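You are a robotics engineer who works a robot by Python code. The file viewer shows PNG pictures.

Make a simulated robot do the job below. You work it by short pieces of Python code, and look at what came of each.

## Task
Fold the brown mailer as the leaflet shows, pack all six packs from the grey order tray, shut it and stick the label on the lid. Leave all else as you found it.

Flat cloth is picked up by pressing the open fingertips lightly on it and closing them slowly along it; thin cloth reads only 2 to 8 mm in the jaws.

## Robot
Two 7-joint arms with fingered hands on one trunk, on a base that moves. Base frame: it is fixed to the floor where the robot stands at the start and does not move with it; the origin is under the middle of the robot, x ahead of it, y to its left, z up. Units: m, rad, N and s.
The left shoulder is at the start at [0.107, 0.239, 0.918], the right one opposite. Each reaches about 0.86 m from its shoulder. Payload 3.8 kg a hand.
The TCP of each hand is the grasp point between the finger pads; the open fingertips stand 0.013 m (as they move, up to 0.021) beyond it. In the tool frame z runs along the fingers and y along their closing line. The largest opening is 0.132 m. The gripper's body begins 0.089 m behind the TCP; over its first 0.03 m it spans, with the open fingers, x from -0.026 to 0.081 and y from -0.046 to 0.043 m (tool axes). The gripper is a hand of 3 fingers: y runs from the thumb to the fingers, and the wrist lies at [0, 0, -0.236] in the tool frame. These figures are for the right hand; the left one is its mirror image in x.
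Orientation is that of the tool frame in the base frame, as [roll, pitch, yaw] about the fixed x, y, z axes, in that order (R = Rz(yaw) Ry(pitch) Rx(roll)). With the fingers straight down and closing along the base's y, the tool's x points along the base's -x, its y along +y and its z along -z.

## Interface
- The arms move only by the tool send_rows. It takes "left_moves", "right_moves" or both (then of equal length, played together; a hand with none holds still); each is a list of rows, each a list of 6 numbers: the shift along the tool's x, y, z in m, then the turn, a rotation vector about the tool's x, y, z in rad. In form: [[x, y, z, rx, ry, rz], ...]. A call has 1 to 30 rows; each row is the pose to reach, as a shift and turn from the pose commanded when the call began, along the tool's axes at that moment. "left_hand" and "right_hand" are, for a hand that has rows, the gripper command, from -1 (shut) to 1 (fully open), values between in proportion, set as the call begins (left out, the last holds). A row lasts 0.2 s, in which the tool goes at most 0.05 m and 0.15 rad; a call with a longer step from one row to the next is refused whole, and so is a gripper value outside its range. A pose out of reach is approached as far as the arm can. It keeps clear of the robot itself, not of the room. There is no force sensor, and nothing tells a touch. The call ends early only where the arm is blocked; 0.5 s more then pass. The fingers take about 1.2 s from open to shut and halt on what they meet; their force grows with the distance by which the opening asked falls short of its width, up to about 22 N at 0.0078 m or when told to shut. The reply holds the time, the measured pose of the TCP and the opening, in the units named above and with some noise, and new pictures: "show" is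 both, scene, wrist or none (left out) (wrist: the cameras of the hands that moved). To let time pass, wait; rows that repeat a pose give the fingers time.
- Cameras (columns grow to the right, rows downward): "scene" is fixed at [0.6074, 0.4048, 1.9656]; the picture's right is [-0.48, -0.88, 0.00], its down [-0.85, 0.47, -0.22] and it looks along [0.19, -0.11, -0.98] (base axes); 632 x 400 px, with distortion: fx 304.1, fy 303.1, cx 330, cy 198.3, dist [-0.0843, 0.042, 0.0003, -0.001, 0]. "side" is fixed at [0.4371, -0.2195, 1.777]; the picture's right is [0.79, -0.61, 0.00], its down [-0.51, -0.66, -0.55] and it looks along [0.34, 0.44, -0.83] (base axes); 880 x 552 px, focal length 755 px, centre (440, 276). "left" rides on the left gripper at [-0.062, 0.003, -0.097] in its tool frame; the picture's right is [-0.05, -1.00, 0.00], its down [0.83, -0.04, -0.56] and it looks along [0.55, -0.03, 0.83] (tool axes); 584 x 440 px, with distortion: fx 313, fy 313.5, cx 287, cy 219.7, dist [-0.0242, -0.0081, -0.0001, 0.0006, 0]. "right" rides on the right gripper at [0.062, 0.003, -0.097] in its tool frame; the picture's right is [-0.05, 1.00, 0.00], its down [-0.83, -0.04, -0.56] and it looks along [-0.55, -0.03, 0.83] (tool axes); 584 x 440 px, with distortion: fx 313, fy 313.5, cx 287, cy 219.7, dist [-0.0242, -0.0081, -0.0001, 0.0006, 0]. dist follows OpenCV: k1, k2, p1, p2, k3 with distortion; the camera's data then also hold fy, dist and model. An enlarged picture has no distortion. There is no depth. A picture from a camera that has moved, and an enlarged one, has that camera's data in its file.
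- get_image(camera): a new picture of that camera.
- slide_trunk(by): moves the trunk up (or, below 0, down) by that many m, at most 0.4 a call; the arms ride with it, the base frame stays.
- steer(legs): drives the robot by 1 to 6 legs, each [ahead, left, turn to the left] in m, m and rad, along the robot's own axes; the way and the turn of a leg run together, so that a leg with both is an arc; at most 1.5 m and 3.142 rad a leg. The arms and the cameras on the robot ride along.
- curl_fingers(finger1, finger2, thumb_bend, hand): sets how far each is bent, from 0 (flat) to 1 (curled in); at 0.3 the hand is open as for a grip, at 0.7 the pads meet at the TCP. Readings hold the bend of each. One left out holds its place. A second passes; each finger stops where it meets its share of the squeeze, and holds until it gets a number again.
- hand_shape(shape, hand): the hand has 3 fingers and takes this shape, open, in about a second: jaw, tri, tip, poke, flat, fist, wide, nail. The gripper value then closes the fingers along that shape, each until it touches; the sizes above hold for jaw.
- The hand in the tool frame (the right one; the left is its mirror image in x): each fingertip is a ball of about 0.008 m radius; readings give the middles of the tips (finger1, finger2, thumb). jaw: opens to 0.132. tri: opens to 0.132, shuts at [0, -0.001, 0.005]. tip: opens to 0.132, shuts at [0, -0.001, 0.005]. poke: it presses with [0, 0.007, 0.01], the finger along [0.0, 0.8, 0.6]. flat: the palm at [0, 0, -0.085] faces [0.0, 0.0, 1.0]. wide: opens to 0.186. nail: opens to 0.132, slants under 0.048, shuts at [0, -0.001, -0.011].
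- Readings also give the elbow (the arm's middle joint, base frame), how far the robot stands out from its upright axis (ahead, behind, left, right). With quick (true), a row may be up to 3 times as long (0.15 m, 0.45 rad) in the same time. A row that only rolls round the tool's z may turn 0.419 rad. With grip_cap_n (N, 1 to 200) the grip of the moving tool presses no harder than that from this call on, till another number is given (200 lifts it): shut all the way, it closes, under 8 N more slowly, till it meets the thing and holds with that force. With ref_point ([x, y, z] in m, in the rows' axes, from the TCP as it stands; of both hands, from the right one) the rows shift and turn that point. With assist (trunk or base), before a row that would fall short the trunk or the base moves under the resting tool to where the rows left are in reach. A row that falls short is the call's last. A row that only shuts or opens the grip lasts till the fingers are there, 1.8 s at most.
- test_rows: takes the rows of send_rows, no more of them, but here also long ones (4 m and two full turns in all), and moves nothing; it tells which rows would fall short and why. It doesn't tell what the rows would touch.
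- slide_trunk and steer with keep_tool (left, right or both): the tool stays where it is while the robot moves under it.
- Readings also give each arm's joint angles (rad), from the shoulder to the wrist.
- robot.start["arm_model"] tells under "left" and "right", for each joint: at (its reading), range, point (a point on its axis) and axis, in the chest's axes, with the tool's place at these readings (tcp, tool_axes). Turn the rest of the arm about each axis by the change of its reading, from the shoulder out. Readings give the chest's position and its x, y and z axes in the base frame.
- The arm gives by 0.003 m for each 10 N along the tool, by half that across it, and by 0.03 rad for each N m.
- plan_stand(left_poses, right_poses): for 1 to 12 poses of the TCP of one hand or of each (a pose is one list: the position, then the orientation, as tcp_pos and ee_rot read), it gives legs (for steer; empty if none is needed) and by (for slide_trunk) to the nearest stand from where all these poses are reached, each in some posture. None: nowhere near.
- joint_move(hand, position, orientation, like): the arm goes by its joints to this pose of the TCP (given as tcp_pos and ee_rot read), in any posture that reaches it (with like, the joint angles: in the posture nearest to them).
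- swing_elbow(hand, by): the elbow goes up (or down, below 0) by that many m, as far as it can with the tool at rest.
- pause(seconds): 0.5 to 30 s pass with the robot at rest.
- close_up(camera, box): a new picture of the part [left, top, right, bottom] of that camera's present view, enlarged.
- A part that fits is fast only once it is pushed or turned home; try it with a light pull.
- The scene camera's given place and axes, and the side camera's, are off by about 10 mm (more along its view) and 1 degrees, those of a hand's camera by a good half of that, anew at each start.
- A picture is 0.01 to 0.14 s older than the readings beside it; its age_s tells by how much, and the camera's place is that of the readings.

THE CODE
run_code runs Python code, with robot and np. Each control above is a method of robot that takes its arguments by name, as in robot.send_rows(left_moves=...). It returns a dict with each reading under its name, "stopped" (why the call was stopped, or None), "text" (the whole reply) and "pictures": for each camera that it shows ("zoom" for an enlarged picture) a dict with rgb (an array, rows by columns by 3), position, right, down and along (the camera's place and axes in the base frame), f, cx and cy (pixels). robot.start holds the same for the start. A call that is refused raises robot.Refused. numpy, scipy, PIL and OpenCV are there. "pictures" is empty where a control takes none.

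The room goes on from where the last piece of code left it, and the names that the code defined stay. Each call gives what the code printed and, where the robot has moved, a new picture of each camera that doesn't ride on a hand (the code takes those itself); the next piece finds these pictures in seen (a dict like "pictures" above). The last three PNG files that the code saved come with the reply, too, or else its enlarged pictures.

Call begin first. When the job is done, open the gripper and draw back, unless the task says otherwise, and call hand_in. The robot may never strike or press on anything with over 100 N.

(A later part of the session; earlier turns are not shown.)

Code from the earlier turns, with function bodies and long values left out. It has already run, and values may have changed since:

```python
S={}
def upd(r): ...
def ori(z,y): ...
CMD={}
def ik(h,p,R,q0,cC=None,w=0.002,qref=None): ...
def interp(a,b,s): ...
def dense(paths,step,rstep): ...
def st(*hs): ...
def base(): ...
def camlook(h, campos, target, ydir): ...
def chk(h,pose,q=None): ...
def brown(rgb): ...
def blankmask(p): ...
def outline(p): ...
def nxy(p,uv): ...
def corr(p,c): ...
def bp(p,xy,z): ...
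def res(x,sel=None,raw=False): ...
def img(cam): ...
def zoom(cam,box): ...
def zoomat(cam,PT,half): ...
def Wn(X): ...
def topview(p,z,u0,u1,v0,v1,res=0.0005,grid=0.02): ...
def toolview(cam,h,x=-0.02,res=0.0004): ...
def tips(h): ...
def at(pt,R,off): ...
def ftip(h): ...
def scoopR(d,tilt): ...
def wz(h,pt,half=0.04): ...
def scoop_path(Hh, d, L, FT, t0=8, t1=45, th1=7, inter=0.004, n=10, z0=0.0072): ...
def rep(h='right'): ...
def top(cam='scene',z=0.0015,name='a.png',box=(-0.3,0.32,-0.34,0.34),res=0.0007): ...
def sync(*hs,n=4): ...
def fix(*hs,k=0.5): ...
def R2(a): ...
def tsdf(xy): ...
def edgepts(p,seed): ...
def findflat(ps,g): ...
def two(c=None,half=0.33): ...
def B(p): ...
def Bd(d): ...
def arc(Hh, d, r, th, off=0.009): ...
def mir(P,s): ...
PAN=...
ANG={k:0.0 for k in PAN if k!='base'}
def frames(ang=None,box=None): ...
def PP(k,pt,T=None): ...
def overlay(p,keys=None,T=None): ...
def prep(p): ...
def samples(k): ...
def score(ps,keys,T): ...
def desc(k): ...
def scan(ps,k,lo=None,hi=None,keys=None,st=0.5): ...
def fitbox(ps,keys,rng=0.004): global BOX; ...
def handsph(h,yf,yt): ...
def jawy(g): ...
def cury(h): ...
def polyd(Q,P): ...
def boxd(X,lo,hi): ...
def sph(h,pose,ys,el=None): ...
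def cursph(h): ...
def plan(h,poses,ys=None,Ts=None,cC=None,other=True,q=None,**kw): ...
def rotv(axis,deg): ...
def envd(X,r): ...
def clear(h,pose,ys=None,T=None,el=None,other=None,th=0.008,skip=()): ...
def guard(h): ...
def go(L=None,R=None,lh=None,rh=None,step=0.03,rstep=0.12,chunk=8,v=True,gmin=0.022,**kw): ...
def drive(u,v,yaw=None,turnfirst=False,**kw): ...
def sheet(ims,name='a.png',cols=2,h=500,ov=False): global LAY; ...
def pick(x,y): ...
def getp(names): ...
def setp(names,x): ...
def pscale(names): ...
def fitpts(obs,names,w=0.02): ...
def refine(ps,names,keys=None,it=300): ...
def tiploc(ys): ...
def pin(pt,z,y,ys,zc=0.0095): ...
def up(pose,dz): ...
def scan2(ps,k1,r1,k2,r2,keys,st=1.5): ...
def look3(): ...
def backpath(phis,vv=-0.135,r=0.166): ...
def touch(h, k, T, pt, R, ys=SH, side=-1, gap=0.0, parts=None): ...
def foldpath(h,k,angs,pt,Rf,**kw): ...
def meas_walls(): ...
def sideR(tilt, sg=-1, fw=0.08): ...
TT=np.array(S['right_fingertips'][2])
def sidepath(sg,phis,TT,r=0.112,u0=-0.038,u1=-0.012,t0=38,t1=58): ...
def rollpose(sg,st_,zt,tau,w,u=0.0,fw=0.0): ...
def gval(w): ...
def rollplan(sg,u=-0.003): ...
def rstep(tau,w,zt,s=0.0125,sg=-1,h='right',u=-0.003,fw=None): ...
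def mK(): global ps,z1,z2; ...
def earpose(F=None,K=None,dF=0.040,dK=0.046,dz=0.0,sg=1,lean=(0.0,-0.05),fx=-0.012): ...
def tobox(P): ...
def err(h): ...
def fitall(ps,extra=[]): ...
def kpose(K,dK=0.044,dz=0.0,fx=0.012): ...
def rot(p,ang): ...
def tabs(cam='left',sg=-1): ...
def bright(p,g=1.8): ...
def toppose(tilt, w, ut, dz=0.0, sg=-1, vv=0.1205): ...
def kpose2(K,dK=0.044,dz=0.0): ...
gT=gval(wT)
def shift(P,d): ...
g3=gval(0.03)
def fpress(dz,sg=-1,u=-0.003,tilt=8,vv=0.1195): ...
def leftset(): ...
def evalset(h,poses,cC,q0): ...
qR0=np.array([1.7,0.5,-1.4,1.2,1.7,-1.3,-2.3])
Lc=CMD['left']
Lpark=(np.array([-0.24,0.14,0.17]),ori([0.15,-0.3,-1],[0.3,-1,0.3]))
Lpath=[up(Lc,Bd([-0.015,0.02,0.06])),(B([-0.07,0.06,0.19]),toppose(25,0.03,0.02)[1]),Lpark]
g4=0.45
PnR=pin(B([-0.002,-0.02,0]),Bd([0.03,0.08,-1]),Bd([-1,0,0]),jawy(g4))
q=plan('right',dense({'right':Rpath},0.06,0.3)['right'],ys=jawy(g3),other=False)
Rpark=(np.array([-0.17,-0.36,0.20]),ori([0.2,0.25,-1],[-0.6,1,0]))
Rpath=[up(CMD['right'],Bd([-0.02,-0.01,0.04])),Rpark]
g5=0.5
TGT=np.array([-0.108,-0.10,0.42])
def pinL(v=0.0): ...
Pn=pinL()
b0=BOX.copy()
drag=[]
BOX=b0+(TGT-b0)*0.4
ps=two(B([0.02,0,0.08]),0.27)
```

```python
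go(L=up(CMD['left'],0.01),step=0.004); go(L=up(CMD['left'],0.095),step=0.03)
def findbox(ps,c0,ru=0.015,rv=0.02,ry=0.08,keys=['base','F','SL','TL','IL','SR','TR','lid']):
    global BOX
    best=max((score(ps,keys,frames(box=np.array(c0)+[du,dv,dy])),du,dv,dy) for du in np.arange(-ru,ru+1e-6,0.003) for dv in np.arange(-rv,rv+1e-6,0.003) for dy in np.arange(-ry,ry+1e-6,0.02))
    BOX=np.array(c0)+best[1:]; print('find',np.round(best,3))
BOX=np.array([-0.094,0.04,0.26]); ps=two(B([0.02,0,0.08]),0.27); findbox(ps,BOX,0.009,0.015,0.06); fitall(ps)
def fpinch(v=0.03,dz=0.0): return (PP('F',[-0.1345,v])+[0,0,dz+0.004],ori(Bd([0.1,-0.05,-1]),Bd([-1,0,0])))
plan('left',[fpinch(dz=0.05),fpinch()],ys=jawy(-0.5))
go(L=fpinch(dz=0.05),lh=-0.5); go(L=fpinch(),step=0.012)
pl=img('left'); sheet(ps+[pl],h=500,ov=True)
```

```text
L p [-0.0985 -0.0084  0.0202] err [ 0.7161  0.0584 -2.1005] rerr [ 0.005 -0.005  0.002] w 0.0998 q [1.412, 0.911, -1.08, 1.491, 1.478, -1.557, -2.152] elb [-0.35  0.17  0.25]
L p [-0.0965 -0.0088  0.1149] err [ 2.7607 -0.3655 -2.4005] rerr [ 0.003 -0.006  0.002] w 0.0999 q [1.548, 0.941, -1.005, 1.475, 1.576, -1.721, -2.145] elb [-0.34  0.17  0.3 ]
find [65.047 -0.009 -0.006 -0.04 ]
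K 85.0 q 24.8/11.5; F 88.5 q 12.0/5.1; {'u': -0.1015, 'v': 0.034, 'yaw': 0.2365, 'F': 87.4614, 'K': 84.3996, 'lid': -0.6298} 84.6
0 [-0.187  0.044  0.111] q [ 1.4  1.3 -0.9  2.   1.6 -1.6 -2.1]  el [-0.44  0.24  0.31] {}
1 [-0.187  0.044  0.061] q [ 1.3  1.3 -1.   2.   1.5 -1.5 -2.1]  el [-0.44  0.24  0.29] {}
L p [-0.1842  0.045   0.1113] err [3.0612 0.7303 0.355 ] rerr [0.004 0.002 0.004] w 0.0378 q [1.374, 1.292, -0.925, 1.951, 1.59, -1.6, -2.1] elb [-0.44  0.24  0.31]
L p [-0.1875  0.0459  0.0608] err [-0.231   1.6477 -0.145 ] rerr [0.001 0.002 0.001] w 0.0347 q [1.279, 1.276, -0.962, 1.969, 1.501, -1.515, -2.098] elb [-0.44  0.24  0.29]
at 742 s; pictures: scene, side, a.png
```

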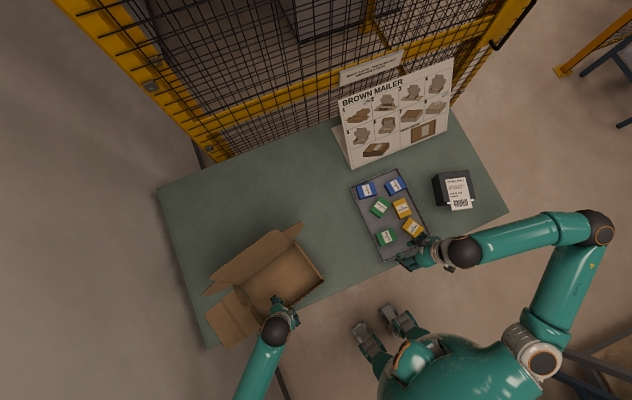

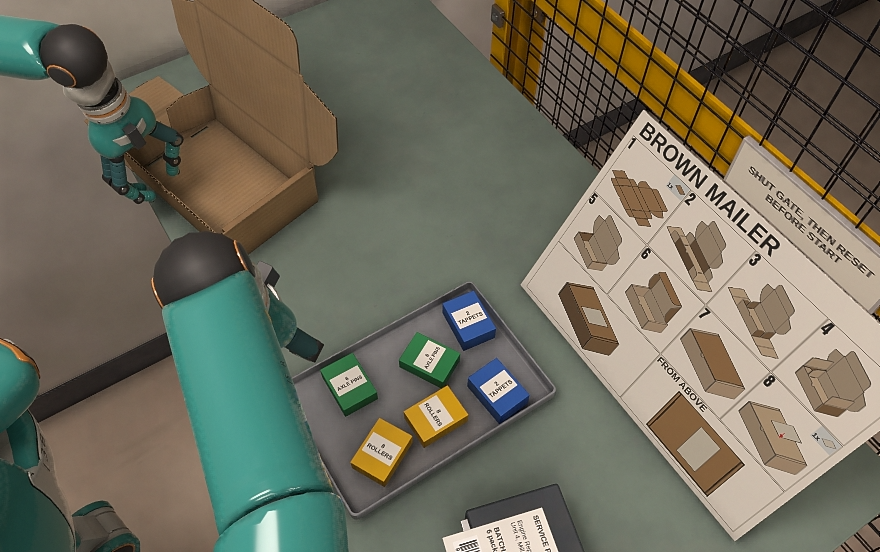

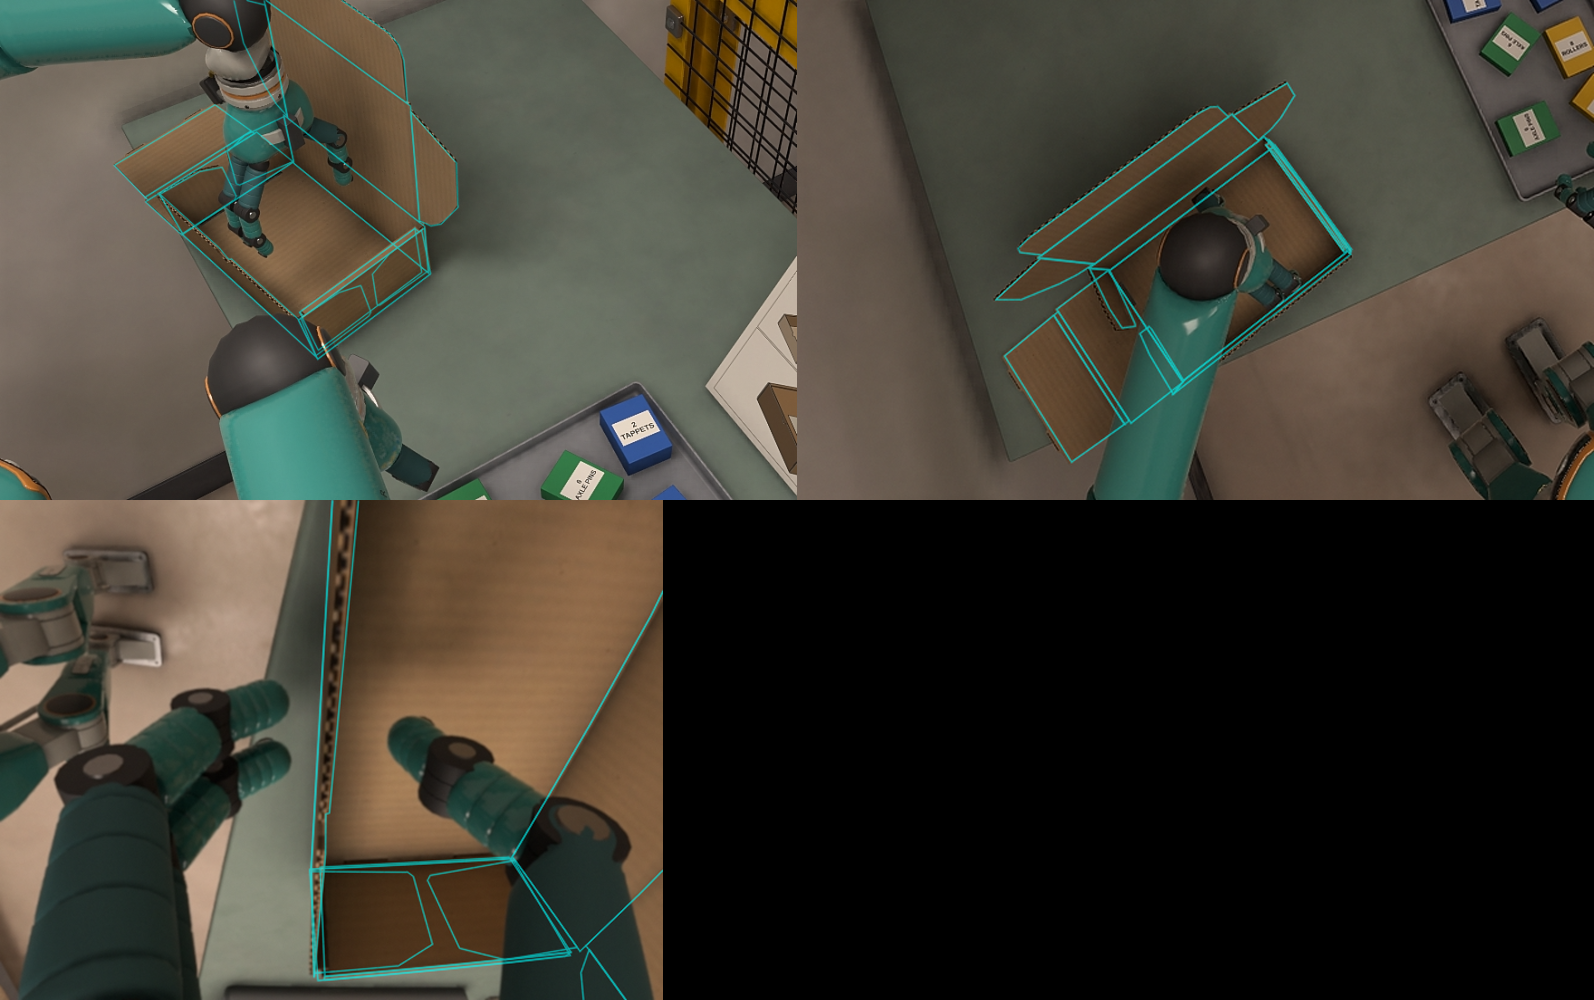

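```python
go(L=up(fpinch(),Bd([0.0005,0,0])),lh=-1,grip_cap_n=14); upd(robot.pause(seconds=0.6)); st('left')
b0=BOX.copy(); drag=[]
for s in np.linspace(0.2,1,5):
    BOX=b0+(TGT-b0)*s; drag.append(up(fpinch(),Bd([0.001,0,0.0005])))
plan('left',drag[-1:],ys=jawy(-0.95))
go(L=drag,step=0.008)
go(L=CMD['left'],lh=-0.55); upd(robot.pause(seconds=0.6))
ps=two(B([0.02,0,0.08]),0.27); findbox(ps,BOX,0.009,0.009,0.06); fitall(ps); sheet(ps+[img('left')],h=500,ov=True)
```

```text
L p [-0.1859  0.0459  0.0595] err [ 0.8856  1.5699 -1.445 ] rerr [0.001 0.002 0.003] w 0.0 q [1.279, 1.272, -0.963, 1.965, 1.499, -1.515, -2.098] elb [-0.44  0.24  0.29]
L p [-0.186   0.0459  0.0595] err [ 0.786   1.5612 -1.445 ] rerr [0.001 0.002 0.003] w 0.0 q [1.279, 1.272, -0.963, 1.965, 1.499, -1.515, -2.098] elb [-0.44  0.24  0.29]
0 [-0.193 -0.105  0.061] q [ 1.4  0.9 -1.   2.   1.4 -1.6 -1.5]  el [-0.35  0.17  0.26] {'ftip>F': -1, 'ttip>F': 3, 'fD>F': 7, 'tD>F': 8}
L p [-0.192 -0.105  0.06 ] err [ 1.2576  0.2398 -1.445 ] rerr [ 0.    -0.001  0.001] w 0.0 q [1.442, 0.906, -1.056, 2.028, 1.405, -1.641, -1.496] elb [-0.34  0.17  0.26]
L p [-0.1918 -0.1046  0.0603] err [ 1.4221  0.6557 -1.145 ] rerr [-0.001 -0.003 -0.002] w 0.0297 q [1.442, 0.908, -1.056, 2.03, 1.405, -1.639, -1.497] elb [-0.35  0.17  0.26]
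find [73.503  0.006  0.003  0.   ]
K 84.5 q 33.1/12.5; F 88.0 q 8.7/3.3; {'u': -0.1031, 'v': -0.0962, 'yaw': 0.4277, 'F': 87.8283, 'K': 83.7893, 'lid': 0.4803} 84.4
at 752 s; pictures: scene, side, a.png
```

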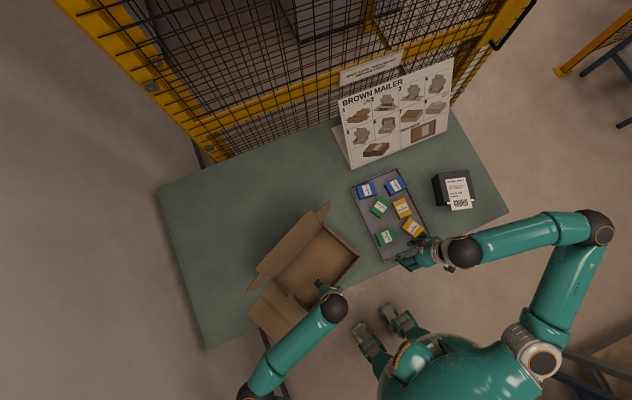

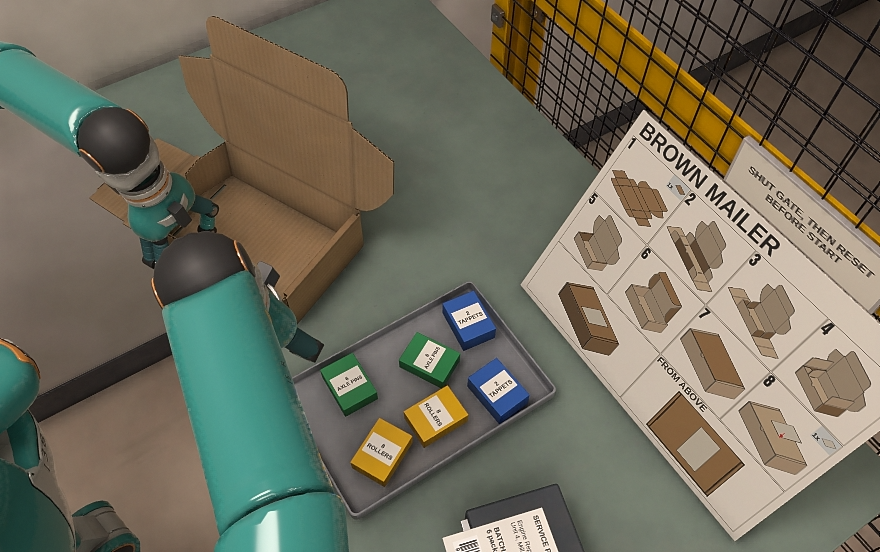

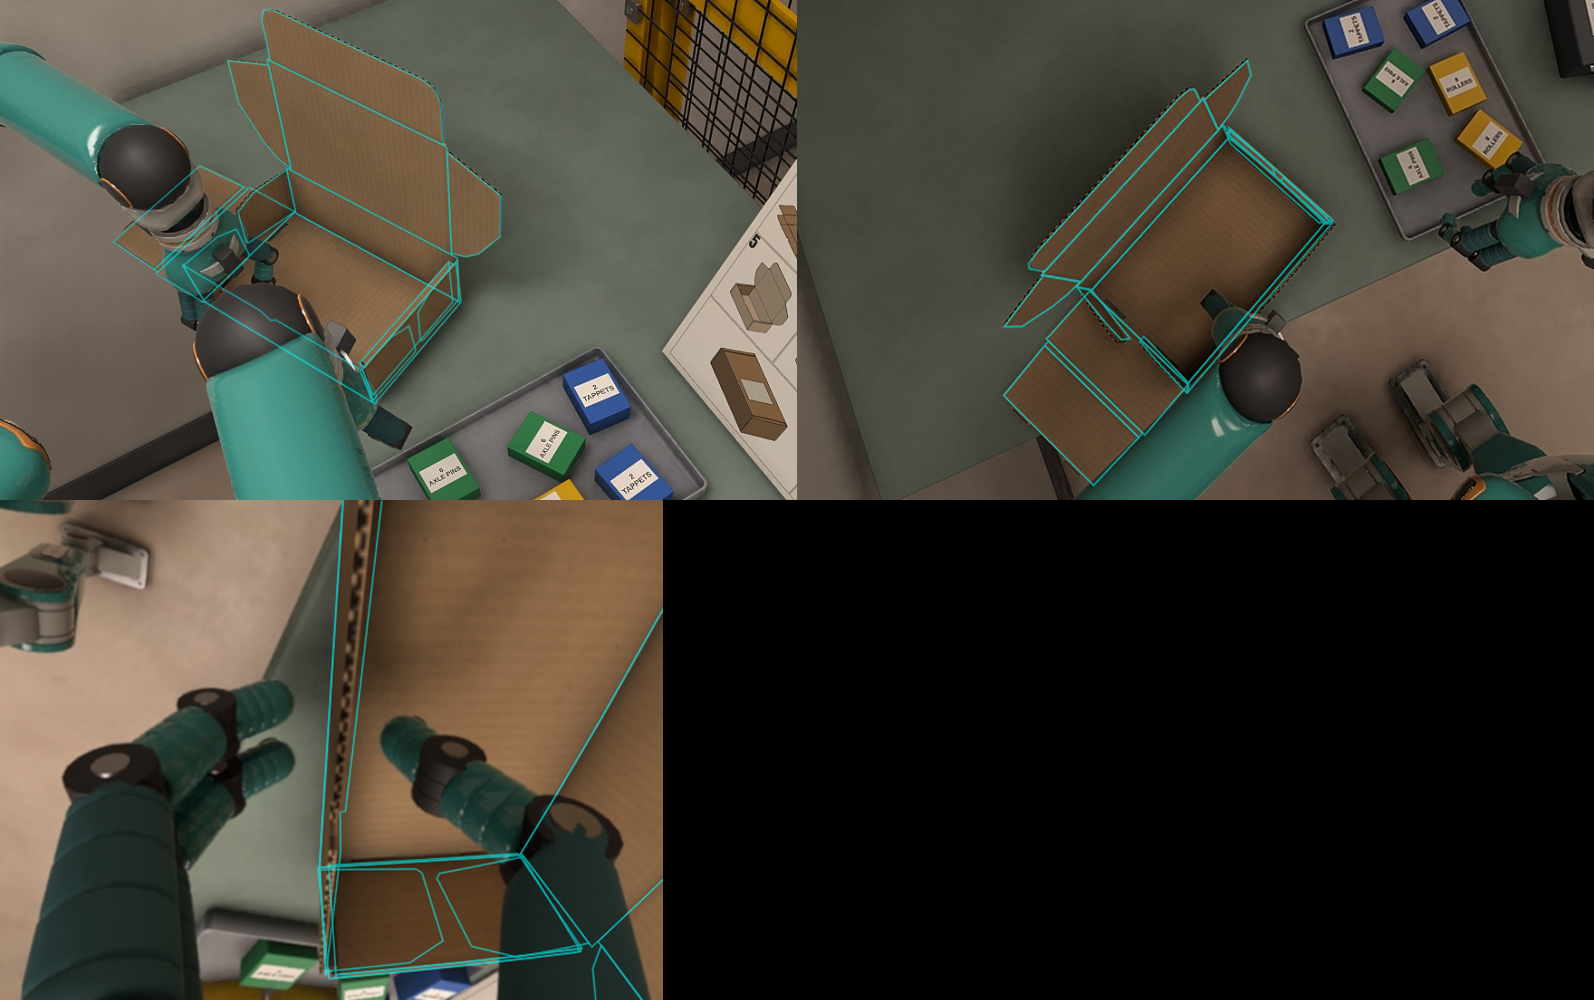

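```python
go(L=up(CMD['left'],0.06),step=0.015,grip_cap_n=200)
g55=0.5
def pinR(v=-0.042): return pin(B([0.001,v,0]),Bd([0.04,0.08,-1]),Bd([-1,0,0]),jawy(g55))
PnR=pinR()
SP=sidepath(1,[-7,0,12,25,40,55,70,82,92],TT)
Lout=up(SP[0],Bd([-0.01,0.075,0])); Lpath=[up(CMD['left'],[-0.05,0.06,0.02]),up(Lout,0.10),Lout,SP[0]]
ysS=(0.074,-0.0193)
q=plan('left',dense({'left':Lpath},0.07,0.4)['left'],ys=ysS,other=False)
oth=sph('right',PnR,jawy(g55),np.array(ik('right',PnR[0],PnR[1],qR0,None)[2]))
phs=[-7,0,12,25,40,55,70,82,92]
plan('left',SP,ys=ysS,q=q,other=oth,Ts=[frames({**ANG,'SL':max(0,p-5),'TL':min(14,max(p,0)),'IL':min(7,max(p,0))}) for p in phs])
print('R'); Rpath=[up(PnR,Bd([-0.03,-0.05,0.14])),up(PnR,0.10),up(PnR,0.04),PnR]
plan('right',dense({'right':Rpath},0.07,0.4)['right'],ys=jawy(g55),other=False)
```

```text
L p [-0.1928 -0.1033  0.1216] err [0.4125 1.8725 0.155 ] rerr [-0.001 -0.003 -0.002] w 0.0303 q [1.538, 0.934, -0.977, 2.018, 1.534, -1.724, -1.499] elb [-0.35  0.16  0.29]
0 [-0.218 -0.075  0.131] q [ 1.5  1.  -0.9  2.1  1.6 -1.7 -1.5]  el [-0.37  0.19  0.3 ] {}
1 [-0.243 -0.045  0.141] q [ 1.5  1.2 -0.9  2.2  1.7 -1.7 -1.5]  el [-0.4   0.22  0.31] {}
2 [-0.249 -0.005  0.132] q [ 1.3  1.4 -0.8  2.2  1.8 -1.6 -1.4]  el [-0.46  0.25  0.31] {}
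3 [-0.254  0.035  0.122] q [ 1.2  1.6 -0.8  2.1  1.9 -1.4 -1.4]  el [-0.52  0.27  0.33] {}
4 [-0.26   0.075  0.113] q [ 1.   1.7 -0.8  2.1  2.1 -1.2 -1.4]  el [-0.57  0.28  0.35] {}
5 [-0.265  0.115  0.103] q [ 0.9  1.9 -0.9  2.   2.3 -1.  -1.4]  el [-0.6   0.27  0.38] {}
6 [-0.271  0.155  0.094] q [ 0.9  2.  -1.   1.9  2.6 -0.9 -1.5]  el [-0.62  0.26  0.39] {}
7 [-0.271  0.155  0.044] q [ 0.8  1.9 -1.   1.9  2.5 -0.8 -1.5]  el [-0.61  0.27  0.37] {}
8 [-0.271  0.155 -0.006] q [ 0.8  1.8 -1.1  1.9  2.5 -0.7 -1.6]  el [-0.6   0.28  0.34] {}
9 [-0.251  0.123 -0.006] q [ 0.8  1.7 -1.1  1.9  2.4 -0.7 -1.4]  el [-0.58  0.28  0.33] {}
10 [-0.231  0.091 -0.006] q [ 0.9  1.7 -1.1  1.9  2.2 -0.6 -1.2]  el [-0.57  0.28  0.32] {'tM>IL': -4, 'tP>IL': 4, 'tD>IL': 4}
0 [-0.231  0.091 -0.006] q [ 0.9  1.7 -1.1  1.9  2.2 -0.6 -1.2]  el [-0.57  0.28  0.32] {'tM>IL': -4, 'tP>IL': 4, 'tD>IL': 4}
1 [-0.232  0.093  0.007] q [ 0.9  1.7 -1.1  1.9  2.2 -0.7 -1.2]  el [-0.57  0.28  0.33] {'ttip>IL': 0, 'tM>IL': -7, 'tD>IL': -9}
2 [-0.231  0.093  0.031] q [ 1.   1.7 -1.1  2.   2.2 -0.7 -1.2]  el [-0.58  0.28  0.34] {'ttip>IL': 3, 'tM>IL': 2, 'tD>IL': 2}
3 [-0.224  0.091  0.057] q [ 0.9  1.8 -1.1  1.9  2.4 -0.7 -1.3]  el [-0.58  0.28  0.34] {'ttip>IL': 5, 'tD>IL': 8}
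4 [-0.214  0.083  0.083] q [ 0.9  1.8 -1.   1.9  2.5 -0.7 -1.3]  el [-0.58  0.28  0.34] {'ttip>IL': 5}
5 [-0.2    0.069  0.106] q [ 0.9  1.7 -1.   1.9  2.6 -0.8 -1.4]  el [-0.58  0.28  0.34] {'ttip>IL': 6}
6 [-0.185  0.051  0.122] q [ 0.9  1.7 -0.9  1.9  2.7 -0.7 -1.4]  el [-0.57  0.28  0.33] {'ttip>IL': 6}
7 [-0.175  0.031  0.13 ] q [ 1.   1.7 -1.   1.9  2.6 -0.7 -1.3]  el [-0.56  0.28  0.33] {'ttip>IL': 7}
8 [-0.167  0.013  0.133] q [ 1.   1.6 -1.   1.9  2.6 -0.7 -1.2]  el [-0.54  0.28  0.32] {'ttip>IL': 7}
R
0 [-0.15  -0.318  0.189] q [ 2.   1.2 -1.4  2.   1.9 -1.3 -1.1]  el [-0.25 -0.66  0.42] {}
1 [-0.131 -0.276  0.177] q [ 2.   1.  -1.4  1.8  1.9 -1.3 -1.5]  el [-0.22 -0.61  0.41] {}
2 [-0.111 -0.234  0.166] q [ 2.   0.8 -1.4  1.6  1.9 -1.4 -1.9]  el [-0.2  -0.55  0.4 ] {}
3 [-0.091 -0.192  0.154] q [ 2.   0.6 -1.4  1.3  1.9 -1.5 -2.3]  el [-0.2  -0.48  0.38] {}
4 [-0.088 -0.163  0.134] q [ 2.   0.5 -1.4  1.2  1.9 -1.5 -2.3]  el [-0.2  -0.45  0.37] {}
5 [-0.085 -0.134  0.114] q [ 1.9  0.4 -1.4  1.   1.9 -1.5 -2.4]  el [-0.2  -0.42  0.36] {}
6 [-0.085 -0.134  0.054] q [ 1.9  0.4 -1.5  1.1  1.8 -1.4 -2.4]  el [-0.2  -0.42  0.32] {}
7 [-0.085 -0.134  0.014] q [ 1.8  0.3 -1.5  1.   1.8 -1.3 -2.4]  el [-0.2  -0.42  0.3 ] {'ftip>table': 2, 'ttip>table': 1, 'ftip>base': -1, 'ttip>base': -1}
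at 754 s; pictures: scene, side
```

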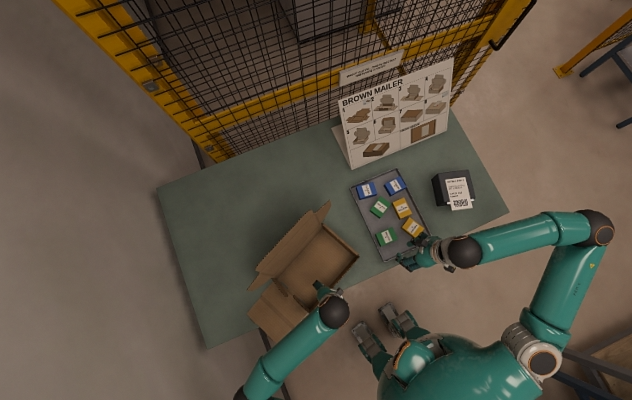

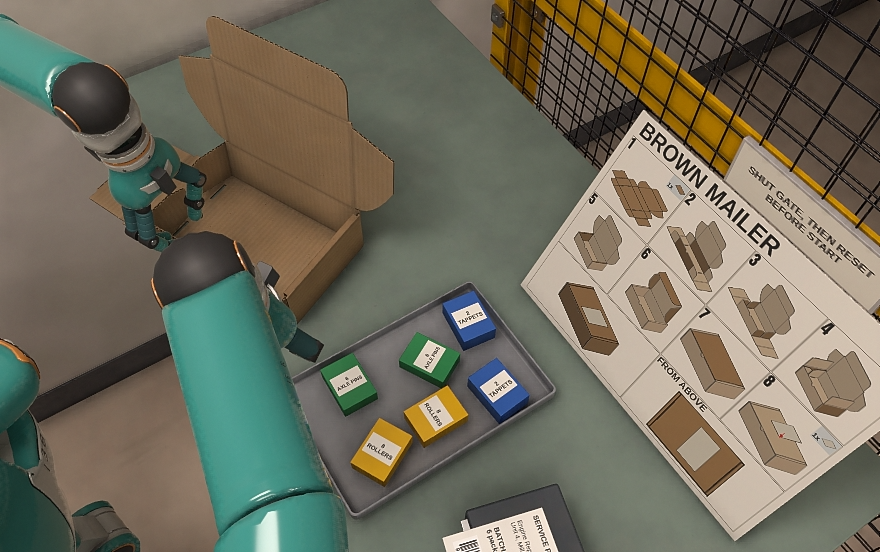

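```python
SP=sidepath(1,[-8,0,12,25,40,55,70,82,91],TT,t0=54,t1=58)
Lout=up(SP[0],Bd([-0.075,0.0,0])); Lpath=[up(CMD['left'],[-0.06,0.04,0.01]),up(Lout,0.10),Lout]
q=plan('left',dense({'left':Lpath+[SP[0]]},0.07,0.4)['left'],ys=ysS,other=False)
plan('left',SP[1:4],ys=ysS,q=q,other=oth,Ts=[frames({**ANG,'SL':max(0,p-5),'TL':min(14,max(p,0)),'IL':min(7,max(p,0))}) for p in phs[1:4]])
go(L=Lpath[0],lh=-0.85); upd(robot.pause(seconds=0.6))
upd(robot.curl_fingers(finger1=0.3,finger2=0.3,hand='left')); print(S['left_fingertips'])
go(L=Lpath[1:],chunk=4)
go(R=Rpath[:2],lh=None,rh=g55); go(R=[up(PnR,0.04),up(PnR,0.006)],step=0.02); go(R=up(PnR,-0.004),step=0.004)
ps=two(B([0.0,0.05,0.05]),0.27); fitall(ps); sheet(ps+[img('left'),img('right')],h=500,ov=True)
```

```text
0 [-0.223 -0.085  0.126] q [ 1.5  1.  -0.9  2.1  1.6 -1.7 -1.5]  el [-0.36  0.19  0.3 ] {}
1 [-0.253 -0.065  0.131] q [ 1.5  1.1 -0.9  2.3  1.6 -1.7 -1.4]  el [-0.39  0.21  0.31] {}
2 [-0.263 -0.039  0.124] q [ 1.3  1.3 -0.8  2.2  1.8 -1.5 -1.4]  el [-0.45  0.25  0.3 ] {}
3 [-0.272 -0.014  0.117] q [ 1.1  1.5 -0.7  2.2  1.9 -1.3 -1.3]  el [-0.52  0.27  0.32] {}
4 [-0.282  0.012  0.109] q [ 0.9  1.8 -0.8  2.2  2.2 -1.  -1.4]  el [-0.58  0.28  0.35] {}
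5 [-0.291  0.038  0.102] q [ 0.8  1.9 -0.9  2.2  2.6 -0.7 -1.6]  el [-0.62  0.27  0.39] {}
6 [-0.301  0.064  0.094] q [ 1.5  2.  -1.7  2.2  2.9 -0.7 -1.8]  el [-0.65  0.26  0.39] {}
7 [-0.301  0.064  0.044] q [ 2.1  2.  -2.6  2.1  2.9 -0.6 -1.9] E0.005 el [-0.63  0.27  0.37] {}
8 [-0.301  0.064 -0.006] q [ 0.2  1.8 -0.7  2.   2.9 -0.6 -1.9]  el [-0.62  0.28  0.32] {}
9 [-0.267  0.08  -0.006] q [ 0.4  1.7 -0.7  1.9  2.7 -0.6 -1.8]  el [-0.61  0.28  0.3 ] {}
10 [-0.233  0.095 -0.006] q [ 0.5  1.6 -0.8  1.8  2.6 -0.7 -1.7]  el [-0.59  0.28  0.28] {}
0 [-0.234  0.097  0.01 ] q [ 0.5  1.6 -0.8  1.8  2.7 -0.7 -1.7]  el [-0.59  0.28  0.29] {'ttip>IL': 0, 'tM>IL': -5, 'tD>IL': -4}
1 [-0.234  0.097  0.033] q [ 0.5  1.7 -0.7  1.8  2.7 -0.7 -1.7]  el [-0.6   0.28  0.31] {'ttip>IL': 3, 'tD>IL': 6}
2 [-0.226  0.094  0.058] q [ 0.5  1.7 -0.7  1.8  2.7 -0.8 -1.6]  el [-0.6   0.28  0.32] {'ttip>IL': 5}
L p [-0.2532 -0.065   0.1315] err [0.0563 0.173  0.055 ] rerr [-0.001 -0.005 -0.001] w 0.0106 q [1.475, 1.122, -0.888, 2.253, 1.63, -1.721, -1.443] elb [-0.39  0.21  0.31]
[[-0.012, 0.0606, 0.0067], [0.0129, 0.0617, 0.0074], [-0.0004, -0.0141, 0.0038]]
NOTE None ['left hand out of reach, approached as far as the arm can: row 2 (row 2: joint 3, 5 at its end (1 is at the shoulder); short by 0.01 m and 0.0 rad)']
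L p [-0.3006  0.0645  0.0521] err [ 0.2356  0.5713 57.7213] rerr [ 0.004 -0.001 -0.   ] w 0.0738 q [1.958, 1.963, -2.374, 2.124, 2.882, -0.597, -1.909] elb [-0.63  0.27  0.38]
R p [-0.0859 -0.1338  0.1123] err [-1.1121  0.2487 -2.1719] rerr [-0.001 -0.001 -0.002] w 0.0992 q [1.943, 0.393, -1.429, 1.049, 1.854, -1.491, -2.349] elb [-0.2  -0.42  0.36]
R p [-0.0865 -0.1341  0.0198] err [-1.6838 -0.1023 -0.6719] rerr [-0.001 -0.001 -0.002] w 0.0992 q [1.806, 0.353, -1.494, 1.065, 1.768, -1.351, -2.34] elb [-0.2  -0.42  0.3 ]
R p [-0.0838 -0.1338  0.0156] err [0.9973 0.232  5.1281] rerr [ 0.001 -0.009 -0.002] w 0.0991 q [1.796, 0.346, -1.496, 1.052, 1.758, -1.344, -2.346] elb [-0.2  -0.42  0.3 ]
K 83.5 q 32.5/13.7; F 87.0 q 14.7/4.0; {'u': -0.1033, 'v': -0.0961, 'yaw': 0.4274, 'F': 87.167, 'K': 83.5868, 'lid': 0.7019} 89.9
at 770 s; pictures: scene, side, a.png
```

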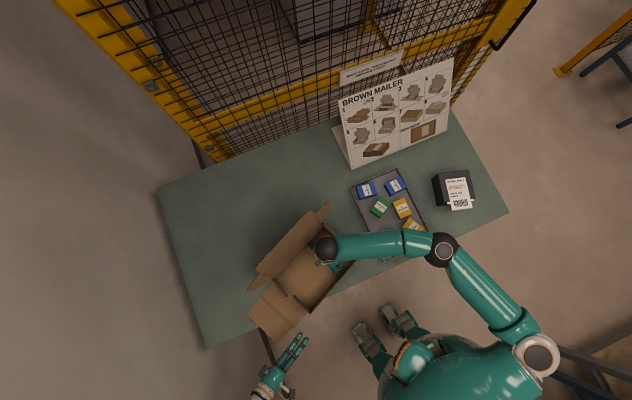

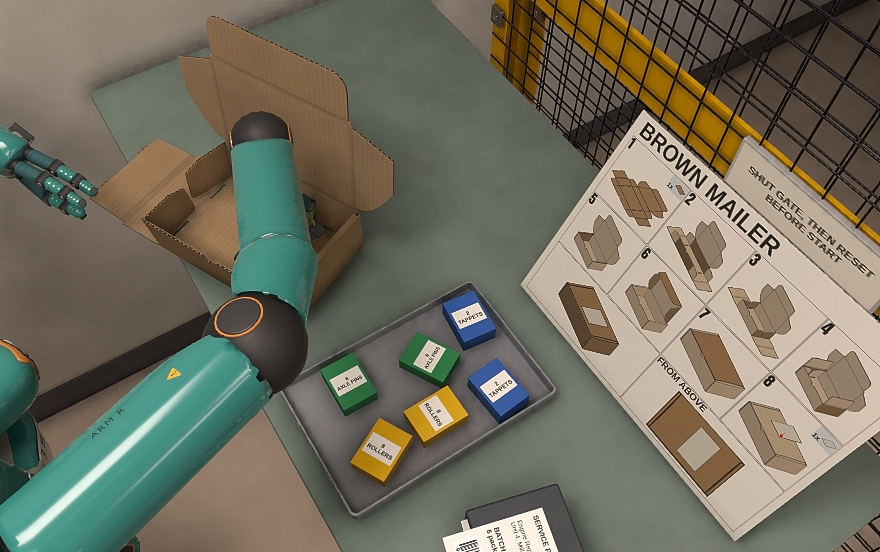

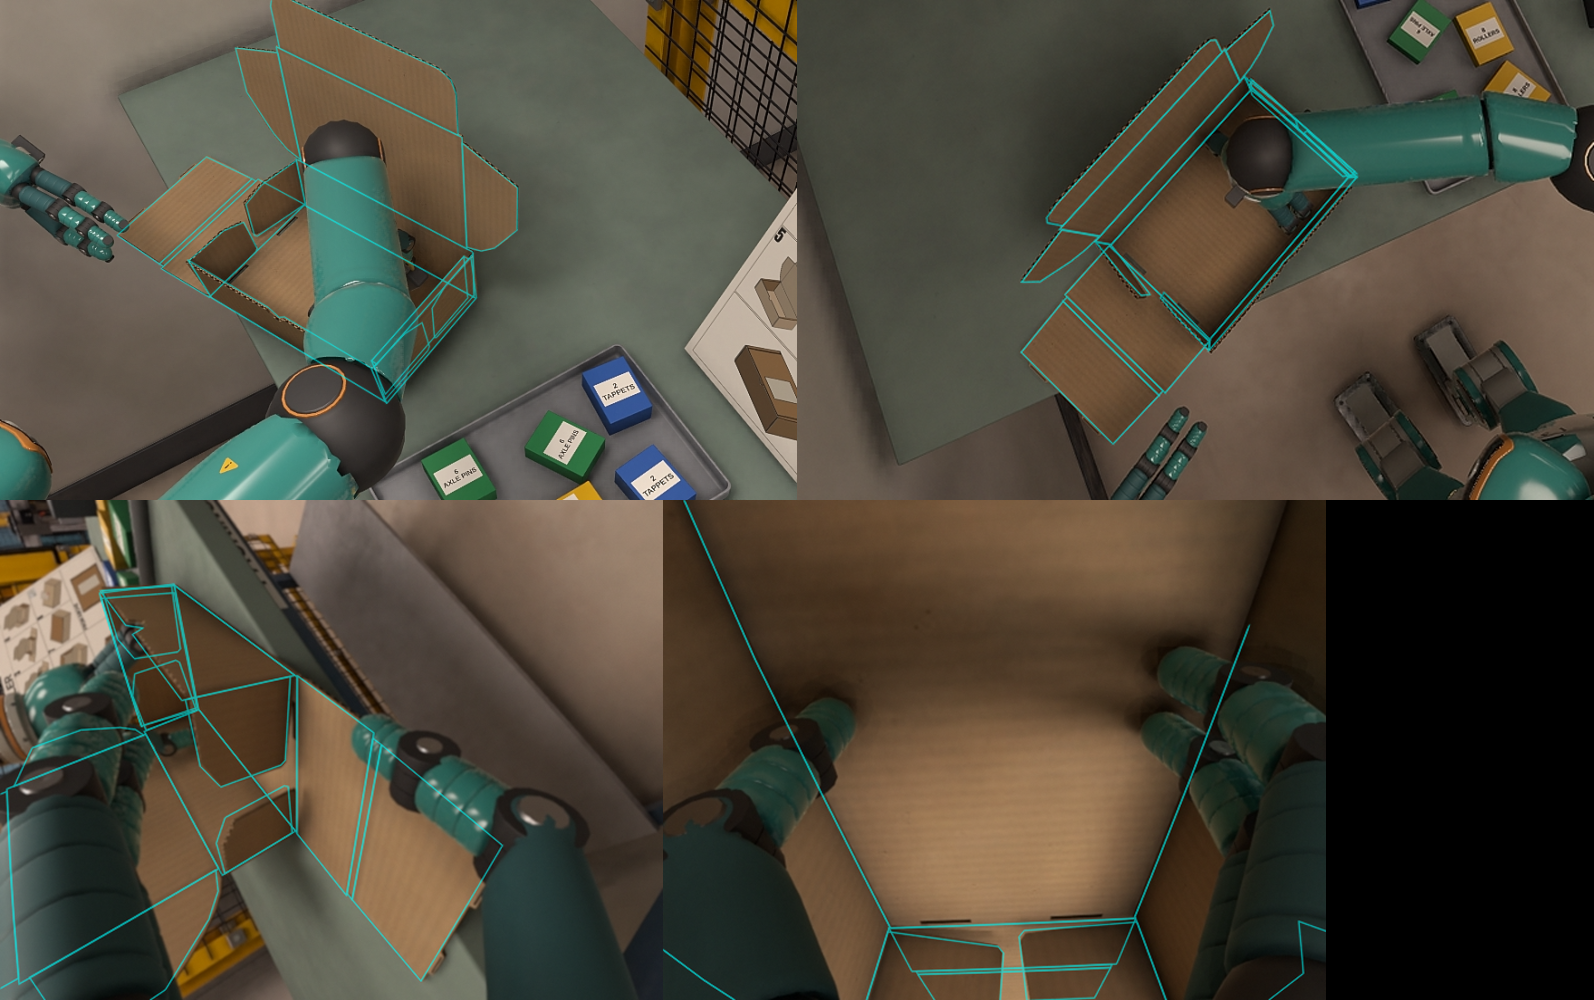

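```python
sync('left',n=1); TTL=np.array(S['left_fingertips'][2]); print(TTL,S['left_fingertips'])
SP=sidepath(1,[-8,0,12,25,40,55,70,82,91],TTL,t0=54,t1=58)
Lout=up(SP[0],Bd([-0.068,0.0,0]))
A2=[(0.10,0.028,70,0.06),(0.07,0.036,70,0.06),(0.04,0.041,70,0.06),(0.0125,0.041,70,0.06),(0.0125,0.041,48,0.06),(0.0125,0.04,26,0.054),(0.0125,0.034,7,0.041),(0.0105,0.039,4,0.01)]
RP=[rollpose(1,*a,fw=0.08) for a in A2]
for q0 in ([0.6,1.7,-0.7,2.0,-0.3,0.6,1.3],[0.6,1.7,-0.7,2.0,2.7,-0.6,-1.8]):
    print(q0)
    plan('left',[up(Lout,0.07),Lout,SP[0],SP[3],SP[6],SP[8]]+RP,ys=jawy(gval(0.06)),q=np.array(q0),other=False,skip=tuple(PAN))
```

```text
[-0.0004 -0.0141  0.0038] [[-0.0116, 0.0744, 0.0048], [0.0121, 0.074, 0.0048], [-0.0004, -0.0141, 0.0038]]
[0.6, 1.7, -0.7, 2.0, -0.3, 0.6, 1.3]
0 [-0.294  0.068  0.059] q [ 0.5  2.  -0.9  2.1 -0.1  0.6  1.2]  el [-0.62  0.27  0.38] {}
1 [-0.294  0.068 -0.011] q [ 0.5  1.8 -0.9  2.  -0.2  0.6  1.1]  el [-0.61  0.28  0.32] {}
2 [-0.233  0.096 -0.011] q [ 0.7  1.6 -1.   1.8 -0.4  0.7  1.3]  el [-0.58  0.28  0.29] {}
3 [-0.226  0.096  0.053] q [ 0.7  1.7 -0.9  1.8 -0.3  0.7  1.4]  el [-0.59  0.28  0.33] {}
4 [-0.185  0.052  0.117] q [ 0.9  1.7 -0.9  1.9 -0.4  0.7  1.7]  el [-0.57  0.28  0.33] {}
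5 [-0.167  0.016  0.127] q [ 1.   1.6 -1.   1.9 -0.6  0.7  1.9]  el [-0.55  0.28  0.32] {}
6 [-0.193  0.099  0.066] q [ 0.6  1.5 -0.8  1.6 -0.2  0.9  1.3]  el [-0.58  0.28  0.27] {}
7 [-0.18   0.072  0.074] q [ 0.6  1.5 -0.8  1.7 -0.2  0.8  1.3]  el [-0.57  0.28  0.27] {}
8 [-0.168  0.045  0.079] q [ 0.7  1.5 -0.8  1.7 -0.3  0.8  1.4]  el [-0.55  0.28  0.26] {}
9 [-0.156  0.02   0.079] q [ 0.8  1.5 -0.9  1.8 -0.3  0.7  1.5]  el [-0.54  0.28  0.26] {}
10 [-0.151  0.007  0.073] q [ 1.1  1.5 -1.1  1.9 -0.9  0.7  2.1]  el [-0.51  0.27  0.3 ] {}
11 [-0.148  0.001  0.059] q [ 1.4  1.4 -1.2  1.9 -1.4  1.   2.6]  el [-0.45  0.25  0.32] {}
12 [-0.148  0.002  0.042] q [ 1.6  1.2 -1.4  1.9 -1.6  1.3  2.8]  el [-0.4   0.22  0.32] {}
13 [-0.154  0.014  0.044] q [ 1.6  1.2 -1.4  1.9 -1.6  1.3  2.8]  el [-0.4   0.22  0.33] {}
[0.6, 1.7, -0.7, 2.0, 2.7, -0.6, -1.8]
0 [-0.294  0.068  0.059] q [-0.3  1.7  0.1  2.1  2.6 -0.7 -1.6]  el [-0.66  0.28  0.32] {}
1 [-0.294  0.068 -0.011] q [-0.1  1.5 -0.2  2.   2.4 -0.7 -1.5]  el [-0.66  0.28  0.25] {}
2 [-0.233  0.096 -0.011] q [ 0.2  1.4 -0.4  1.8  2.3 -0.9 -1.5]  el [-0.61  0.28  0.22] {}
3 [-0.226  0.096  0.053] q [ 0.2  1.5 -0.3  1.8  2.4 -0.9 -1.4]  el [-0.61  0.28  0.25] {}
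4 [-0.185  0.052  0.117] q [ 0.5  1.5 -0.3  1.9  2.3 -0.9 -1.2]  el [-0.58  0.28  0.26] {}
5 [-0.167  0.016  0.127] q [ 0.6  1.4 -0.4  1.9  2.2 -0.8 -1. ]  el [-0.55  0.28  0.25] {}
6 [-0.193  0.099  0.066] q [ 0.3  1.3 -0.2  1.6  2.5 -1.1 -1.5]  el [-0.6   0.27  0.18] {}
7 [-0.18   0.072  0.074] q [ 0.4  1.2 -0.2  1.7  2.4 -1.  -1.4]  el [-0.59  0.27  0.18] {}
8 [-0.168  0.045  0.079] q [ 0.4  1.2 -0.3  1.7  2.4 -0.9 -1.3]  el [-0.57  0.26  0.17] {}
9 [-0.156  0.02   0.079] q [ 0.5  1.2 -0.3  1.8  2.3 -0.9 -1.3]  el [-0.56  0.26  0.17] {}
10 [-0.151  0.007  0.073] q [ 0.8  1.3 -0.5  1.9  1.9 -0.9 -0.8]  el [-0.52  0.27  0.22] {}
11 [-0.148  0.001  0.059] q [ 1.1  1.2 -0.7  1.9  1.6 -1.2 -0.5]  el [-0.46  0.25  0.24] {}
12 [-0.148  0.002  0.042] q [ 1.3  1.1 -0.9  1.8  1.4 -1.5 -0.3]  el [-0.4   0.22  0.25] {}
13 [-0.154  0.014  0.044] q [ 1.3  1.1 -0.9  1.8  1.4 -1.6 -0.3]  el [-0.4   0.22  0.25] {}
at 770 s; pictures: scene, side
```

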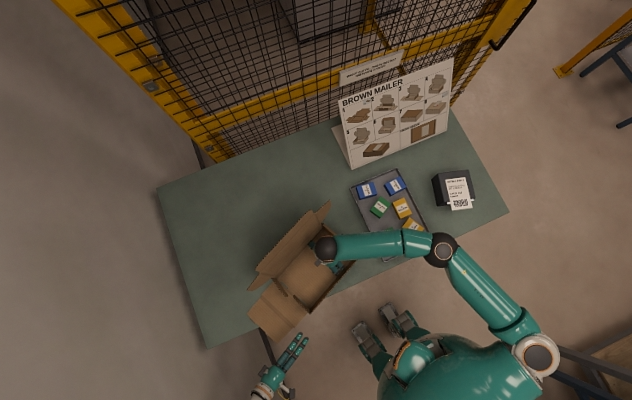

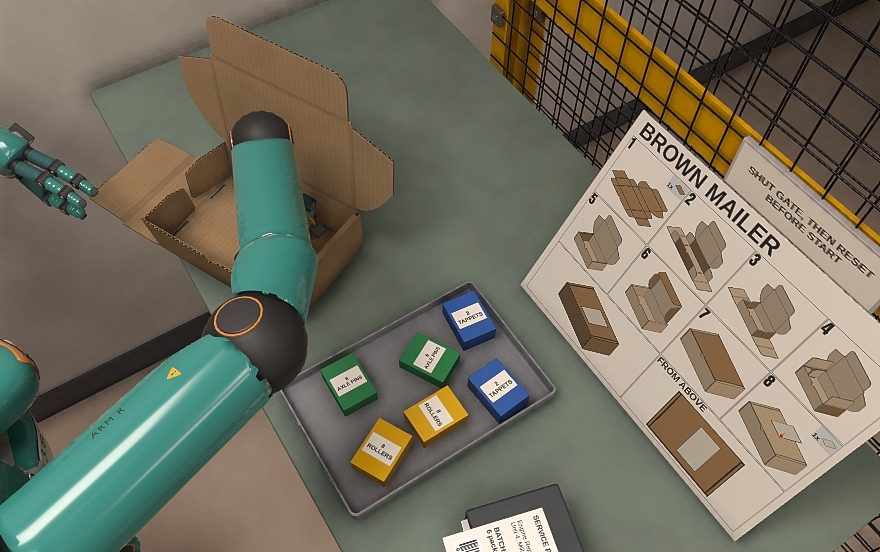

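```python
r=upd(robot.swing_elbow(hand='left',by=-0.09)); print(r['stopped'],r['text'][:300]); st('left')
```

```text
None t: 770.9
left_tcp_pos: [0.4443, 0.6143, 0.9336]
left_ee_rot: [2.201, -0.049, 0.407]
left_width: 0.0738
left_shape: fingers
left_bend: [0.3, 0.3, 0.67]
left_fingertips: [[-0.0116, 0.0744, 0.0048], [0.0121, 0.074, 0.0048], [-0.0004, -0.0141, 0.0038]]
left_joint angles: [2.002, 1.965, -2.417, 2.122, 2.
L p [-0.3014  0.0644  0.0516] err [ 0.0087 -0.0996  0.2   ] rerr [ 0.001 -0.002  0.   ] w 0.0738 q [2.002, 1.965, -2.417, 2.122, 2.878, -0.599, -1.909] elb [-0.63  0.27  0.37]
at 771 s; pictures: scene, side
```

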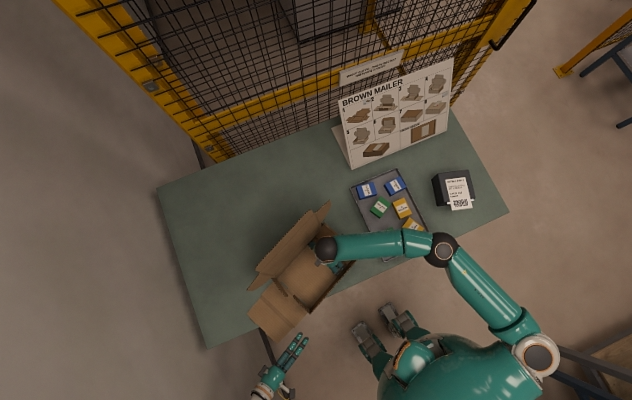

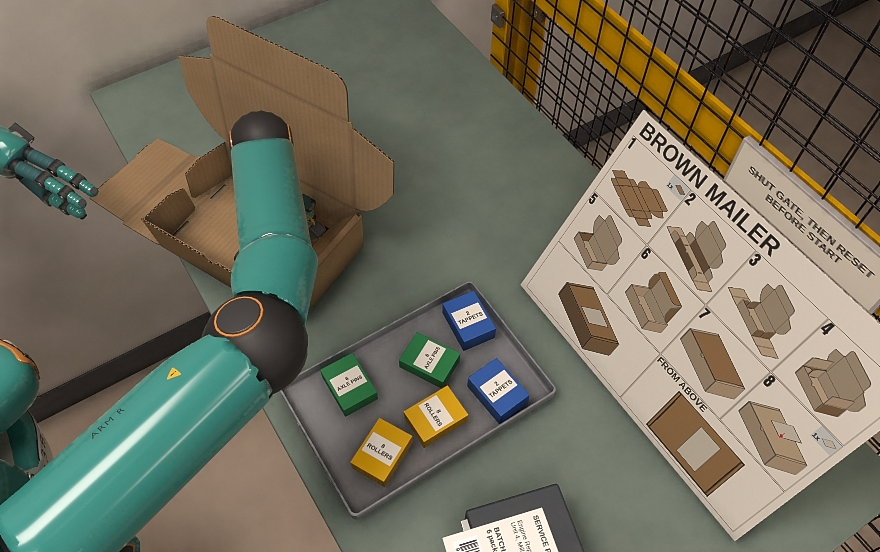

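```python
Pa=(np.array([-0.28,0.0,0.13]),interp(Lpath[0],Lpath[1],0.5)[1])
plan('left',dense({'left':[up(CMD['left'],0.06),Pa]},0.03,0.15)['left'],ys=ysS)
go(L=[up(CMD['left'],0.06),Pa],chunk=3)
```

```text
0 [-0.301  0.064  0.081] q [ 2.   2.  -2.3  2.2  2.7 -0.7 -1.7]  el [-0.65  0.27  0.37] {}
1 [-0.301  0.064  0.111] q [ 2.   2.1 -2.2  2.2  2.7 -0.7 -1.6]  el [-0.67  0.26  0.37] {}
2 [-0.298  0.055  0.114] q [ 2.   2.1 -2.2  2.2  2.6 -0.8 -1.6]  el [-0.66  0.26  0.38] {}
3 [-0.295  0.046  0.117] q [ 2.   2.  -2.1  2.2  2.5 -0.8 -1.5]  el [-0.64  0.27  0.38] {}
4 [-0.292  0.037  0.119] q [ 2.1  2.  -2.1  2.2  2.4 -0.8 -1.5]  el [-0.62  0.27  0.39] {}
5 [-0.289  0.028  0.122] q [ 2.1  1.9 -2.1  2.2  2.4 -0.8 -1.5]  el [-0.61  0.27  0.39] {}
6 [-0.286  0.018  0.125] q [ 2.1  1.9 -2.   2.2  2.3 -0.9 -1.5]  el [-0.59  0.26  0.4 ] {}
7 [-0.283  0.009  0.127] q [ 2.1  1.8 -2.   2.2  2.2 -0.9 -1.5]  el [-0.57  0.26  0.41] {}
8 [-0.28  0.    0.13] q [ 2.2  1.7 -2.   2.2  2.2 -0.9 -1.5]  el [-0.55  0.26  0.41] {}
L p [-0.28   -0.0006  0.1321] err [-0.0041 -0.632   2.1   ] rerr [0.006 0.001 0.002] w 0.0738 q [2.15, 1.74, -1.963, 2.227, 2.187, -0.956, -1.491] elb [-0.55  0.26  0.41]
at 775 s; pictures: scene, side
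```

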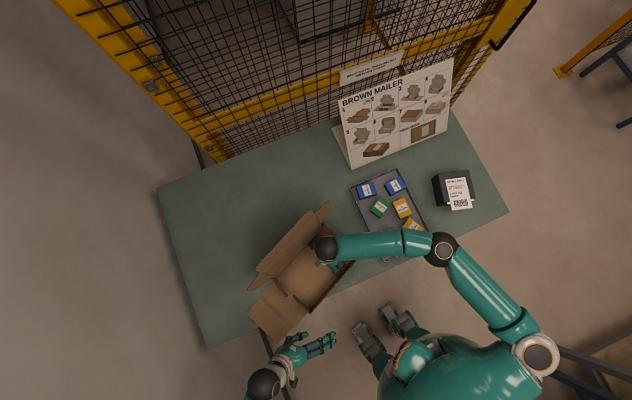

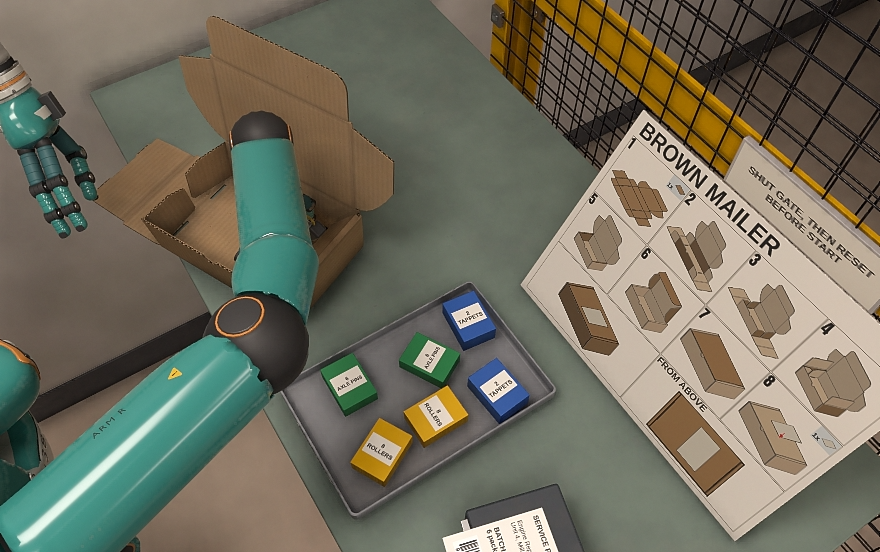

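```python
r=upd(robot.swing_elbow(hand='left',by=-0.15)); print(r['stopped']); st('left')
sync('left',n=1)
plan('left',dense({'left':[up(Lout,0.09),Lout,SP[0],SP[3],SP[6],SP[8]]},0.06,0.3)['left'],ys=(0.074,-0.0141),skip=('SL','TL','IL'))
```

```text
None
L p [-0.2797 -0.0001  0.1319] err [ 0.2513 -0.1079  1.9   ] rerr [ 0.001 -0.001  0.003] w 0.0738 q [0.726, 1.436, -0.218, 2.194, 1.936, -1.424, -1.218] elb [-0.54  0.28  0.26]
0 [-0.283  0.017  0.118] q [ 0.5  1.5 -0.   2.2  2.  -1.3 -1.2]  el [-0.58  0.28  0.25] {}
1 [-0.287  0.034  0.105] q [ 0.2  1.4  0.1  2.1  2.  -1.2 -1.1]  el [-0.62  0.28  0.23] {}
2 [-0.291  0.051  0.092] q [ 0.   1.3  0.3  2.1  2.  -1.2 -1.1]  el [-0.65  0.27  0.2 ] {}
3 [-0.294  0.068  0.079] q [-0.1  1.2  0.3  2.1  2.  -1.1 -1. ]  el [-0.69  0.26  0.18] {}
4 [-0.294  0.068  0.034] q [-0.1  1.2  0.2  2.1  2.  -1.1 -1.1]  el [-0.69  0.25  0.16] {}
5 [-0.294  0.068 -0.011] q [-0.1  1.1  0.1  2.   1.9 -1.1 -1.2]  el [-0.69  0.24  0.14] {}
6 [-0.264  0.082 -0.011] q [ 0.   1.1  0.1  1.9  1.9 -1.1 -1.2]  el [-0.66  0.24  0.13] {}
7 [-0.233  0.096 -0.011] q [ 0.2  1.1  0.   1.8  1.9 -1.2 -1.2]  el [-0.63  0.25  0.13] {}
8 [-0.229  0.096  0.021] q [ 0.2  1.1  0.1  1.8  2.  -1.2 -1.2]  el [-0.62  0.25  0.14] {}
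9 [-0.226  0.096  0.053] q [ 0.2  1.2  0.1  1.8  2.  -1.2 -1.1]  el [-0.62  0.26  0.15] {}
10 [-0.205  0.074  0.085] q [ 0.3  1.2  0.1  1.8  2.  -1.2 -1. ]  el [-0.6   0.26  0.16] {}
11 [-0.185  0.052  0.117] q [ 0.4  1.2  0.   1.9  2.  -1.2 -0.9]  el [-0.57  0.26  0.16] {}
12 [-0.167  0.016  0.127] q [ 0.5  1.2 -0.1  1.9  1.9 -1.1 -0.8]  el [-0.54  0.26  0.16] {}
at 778 s; pictures: scene, side
```

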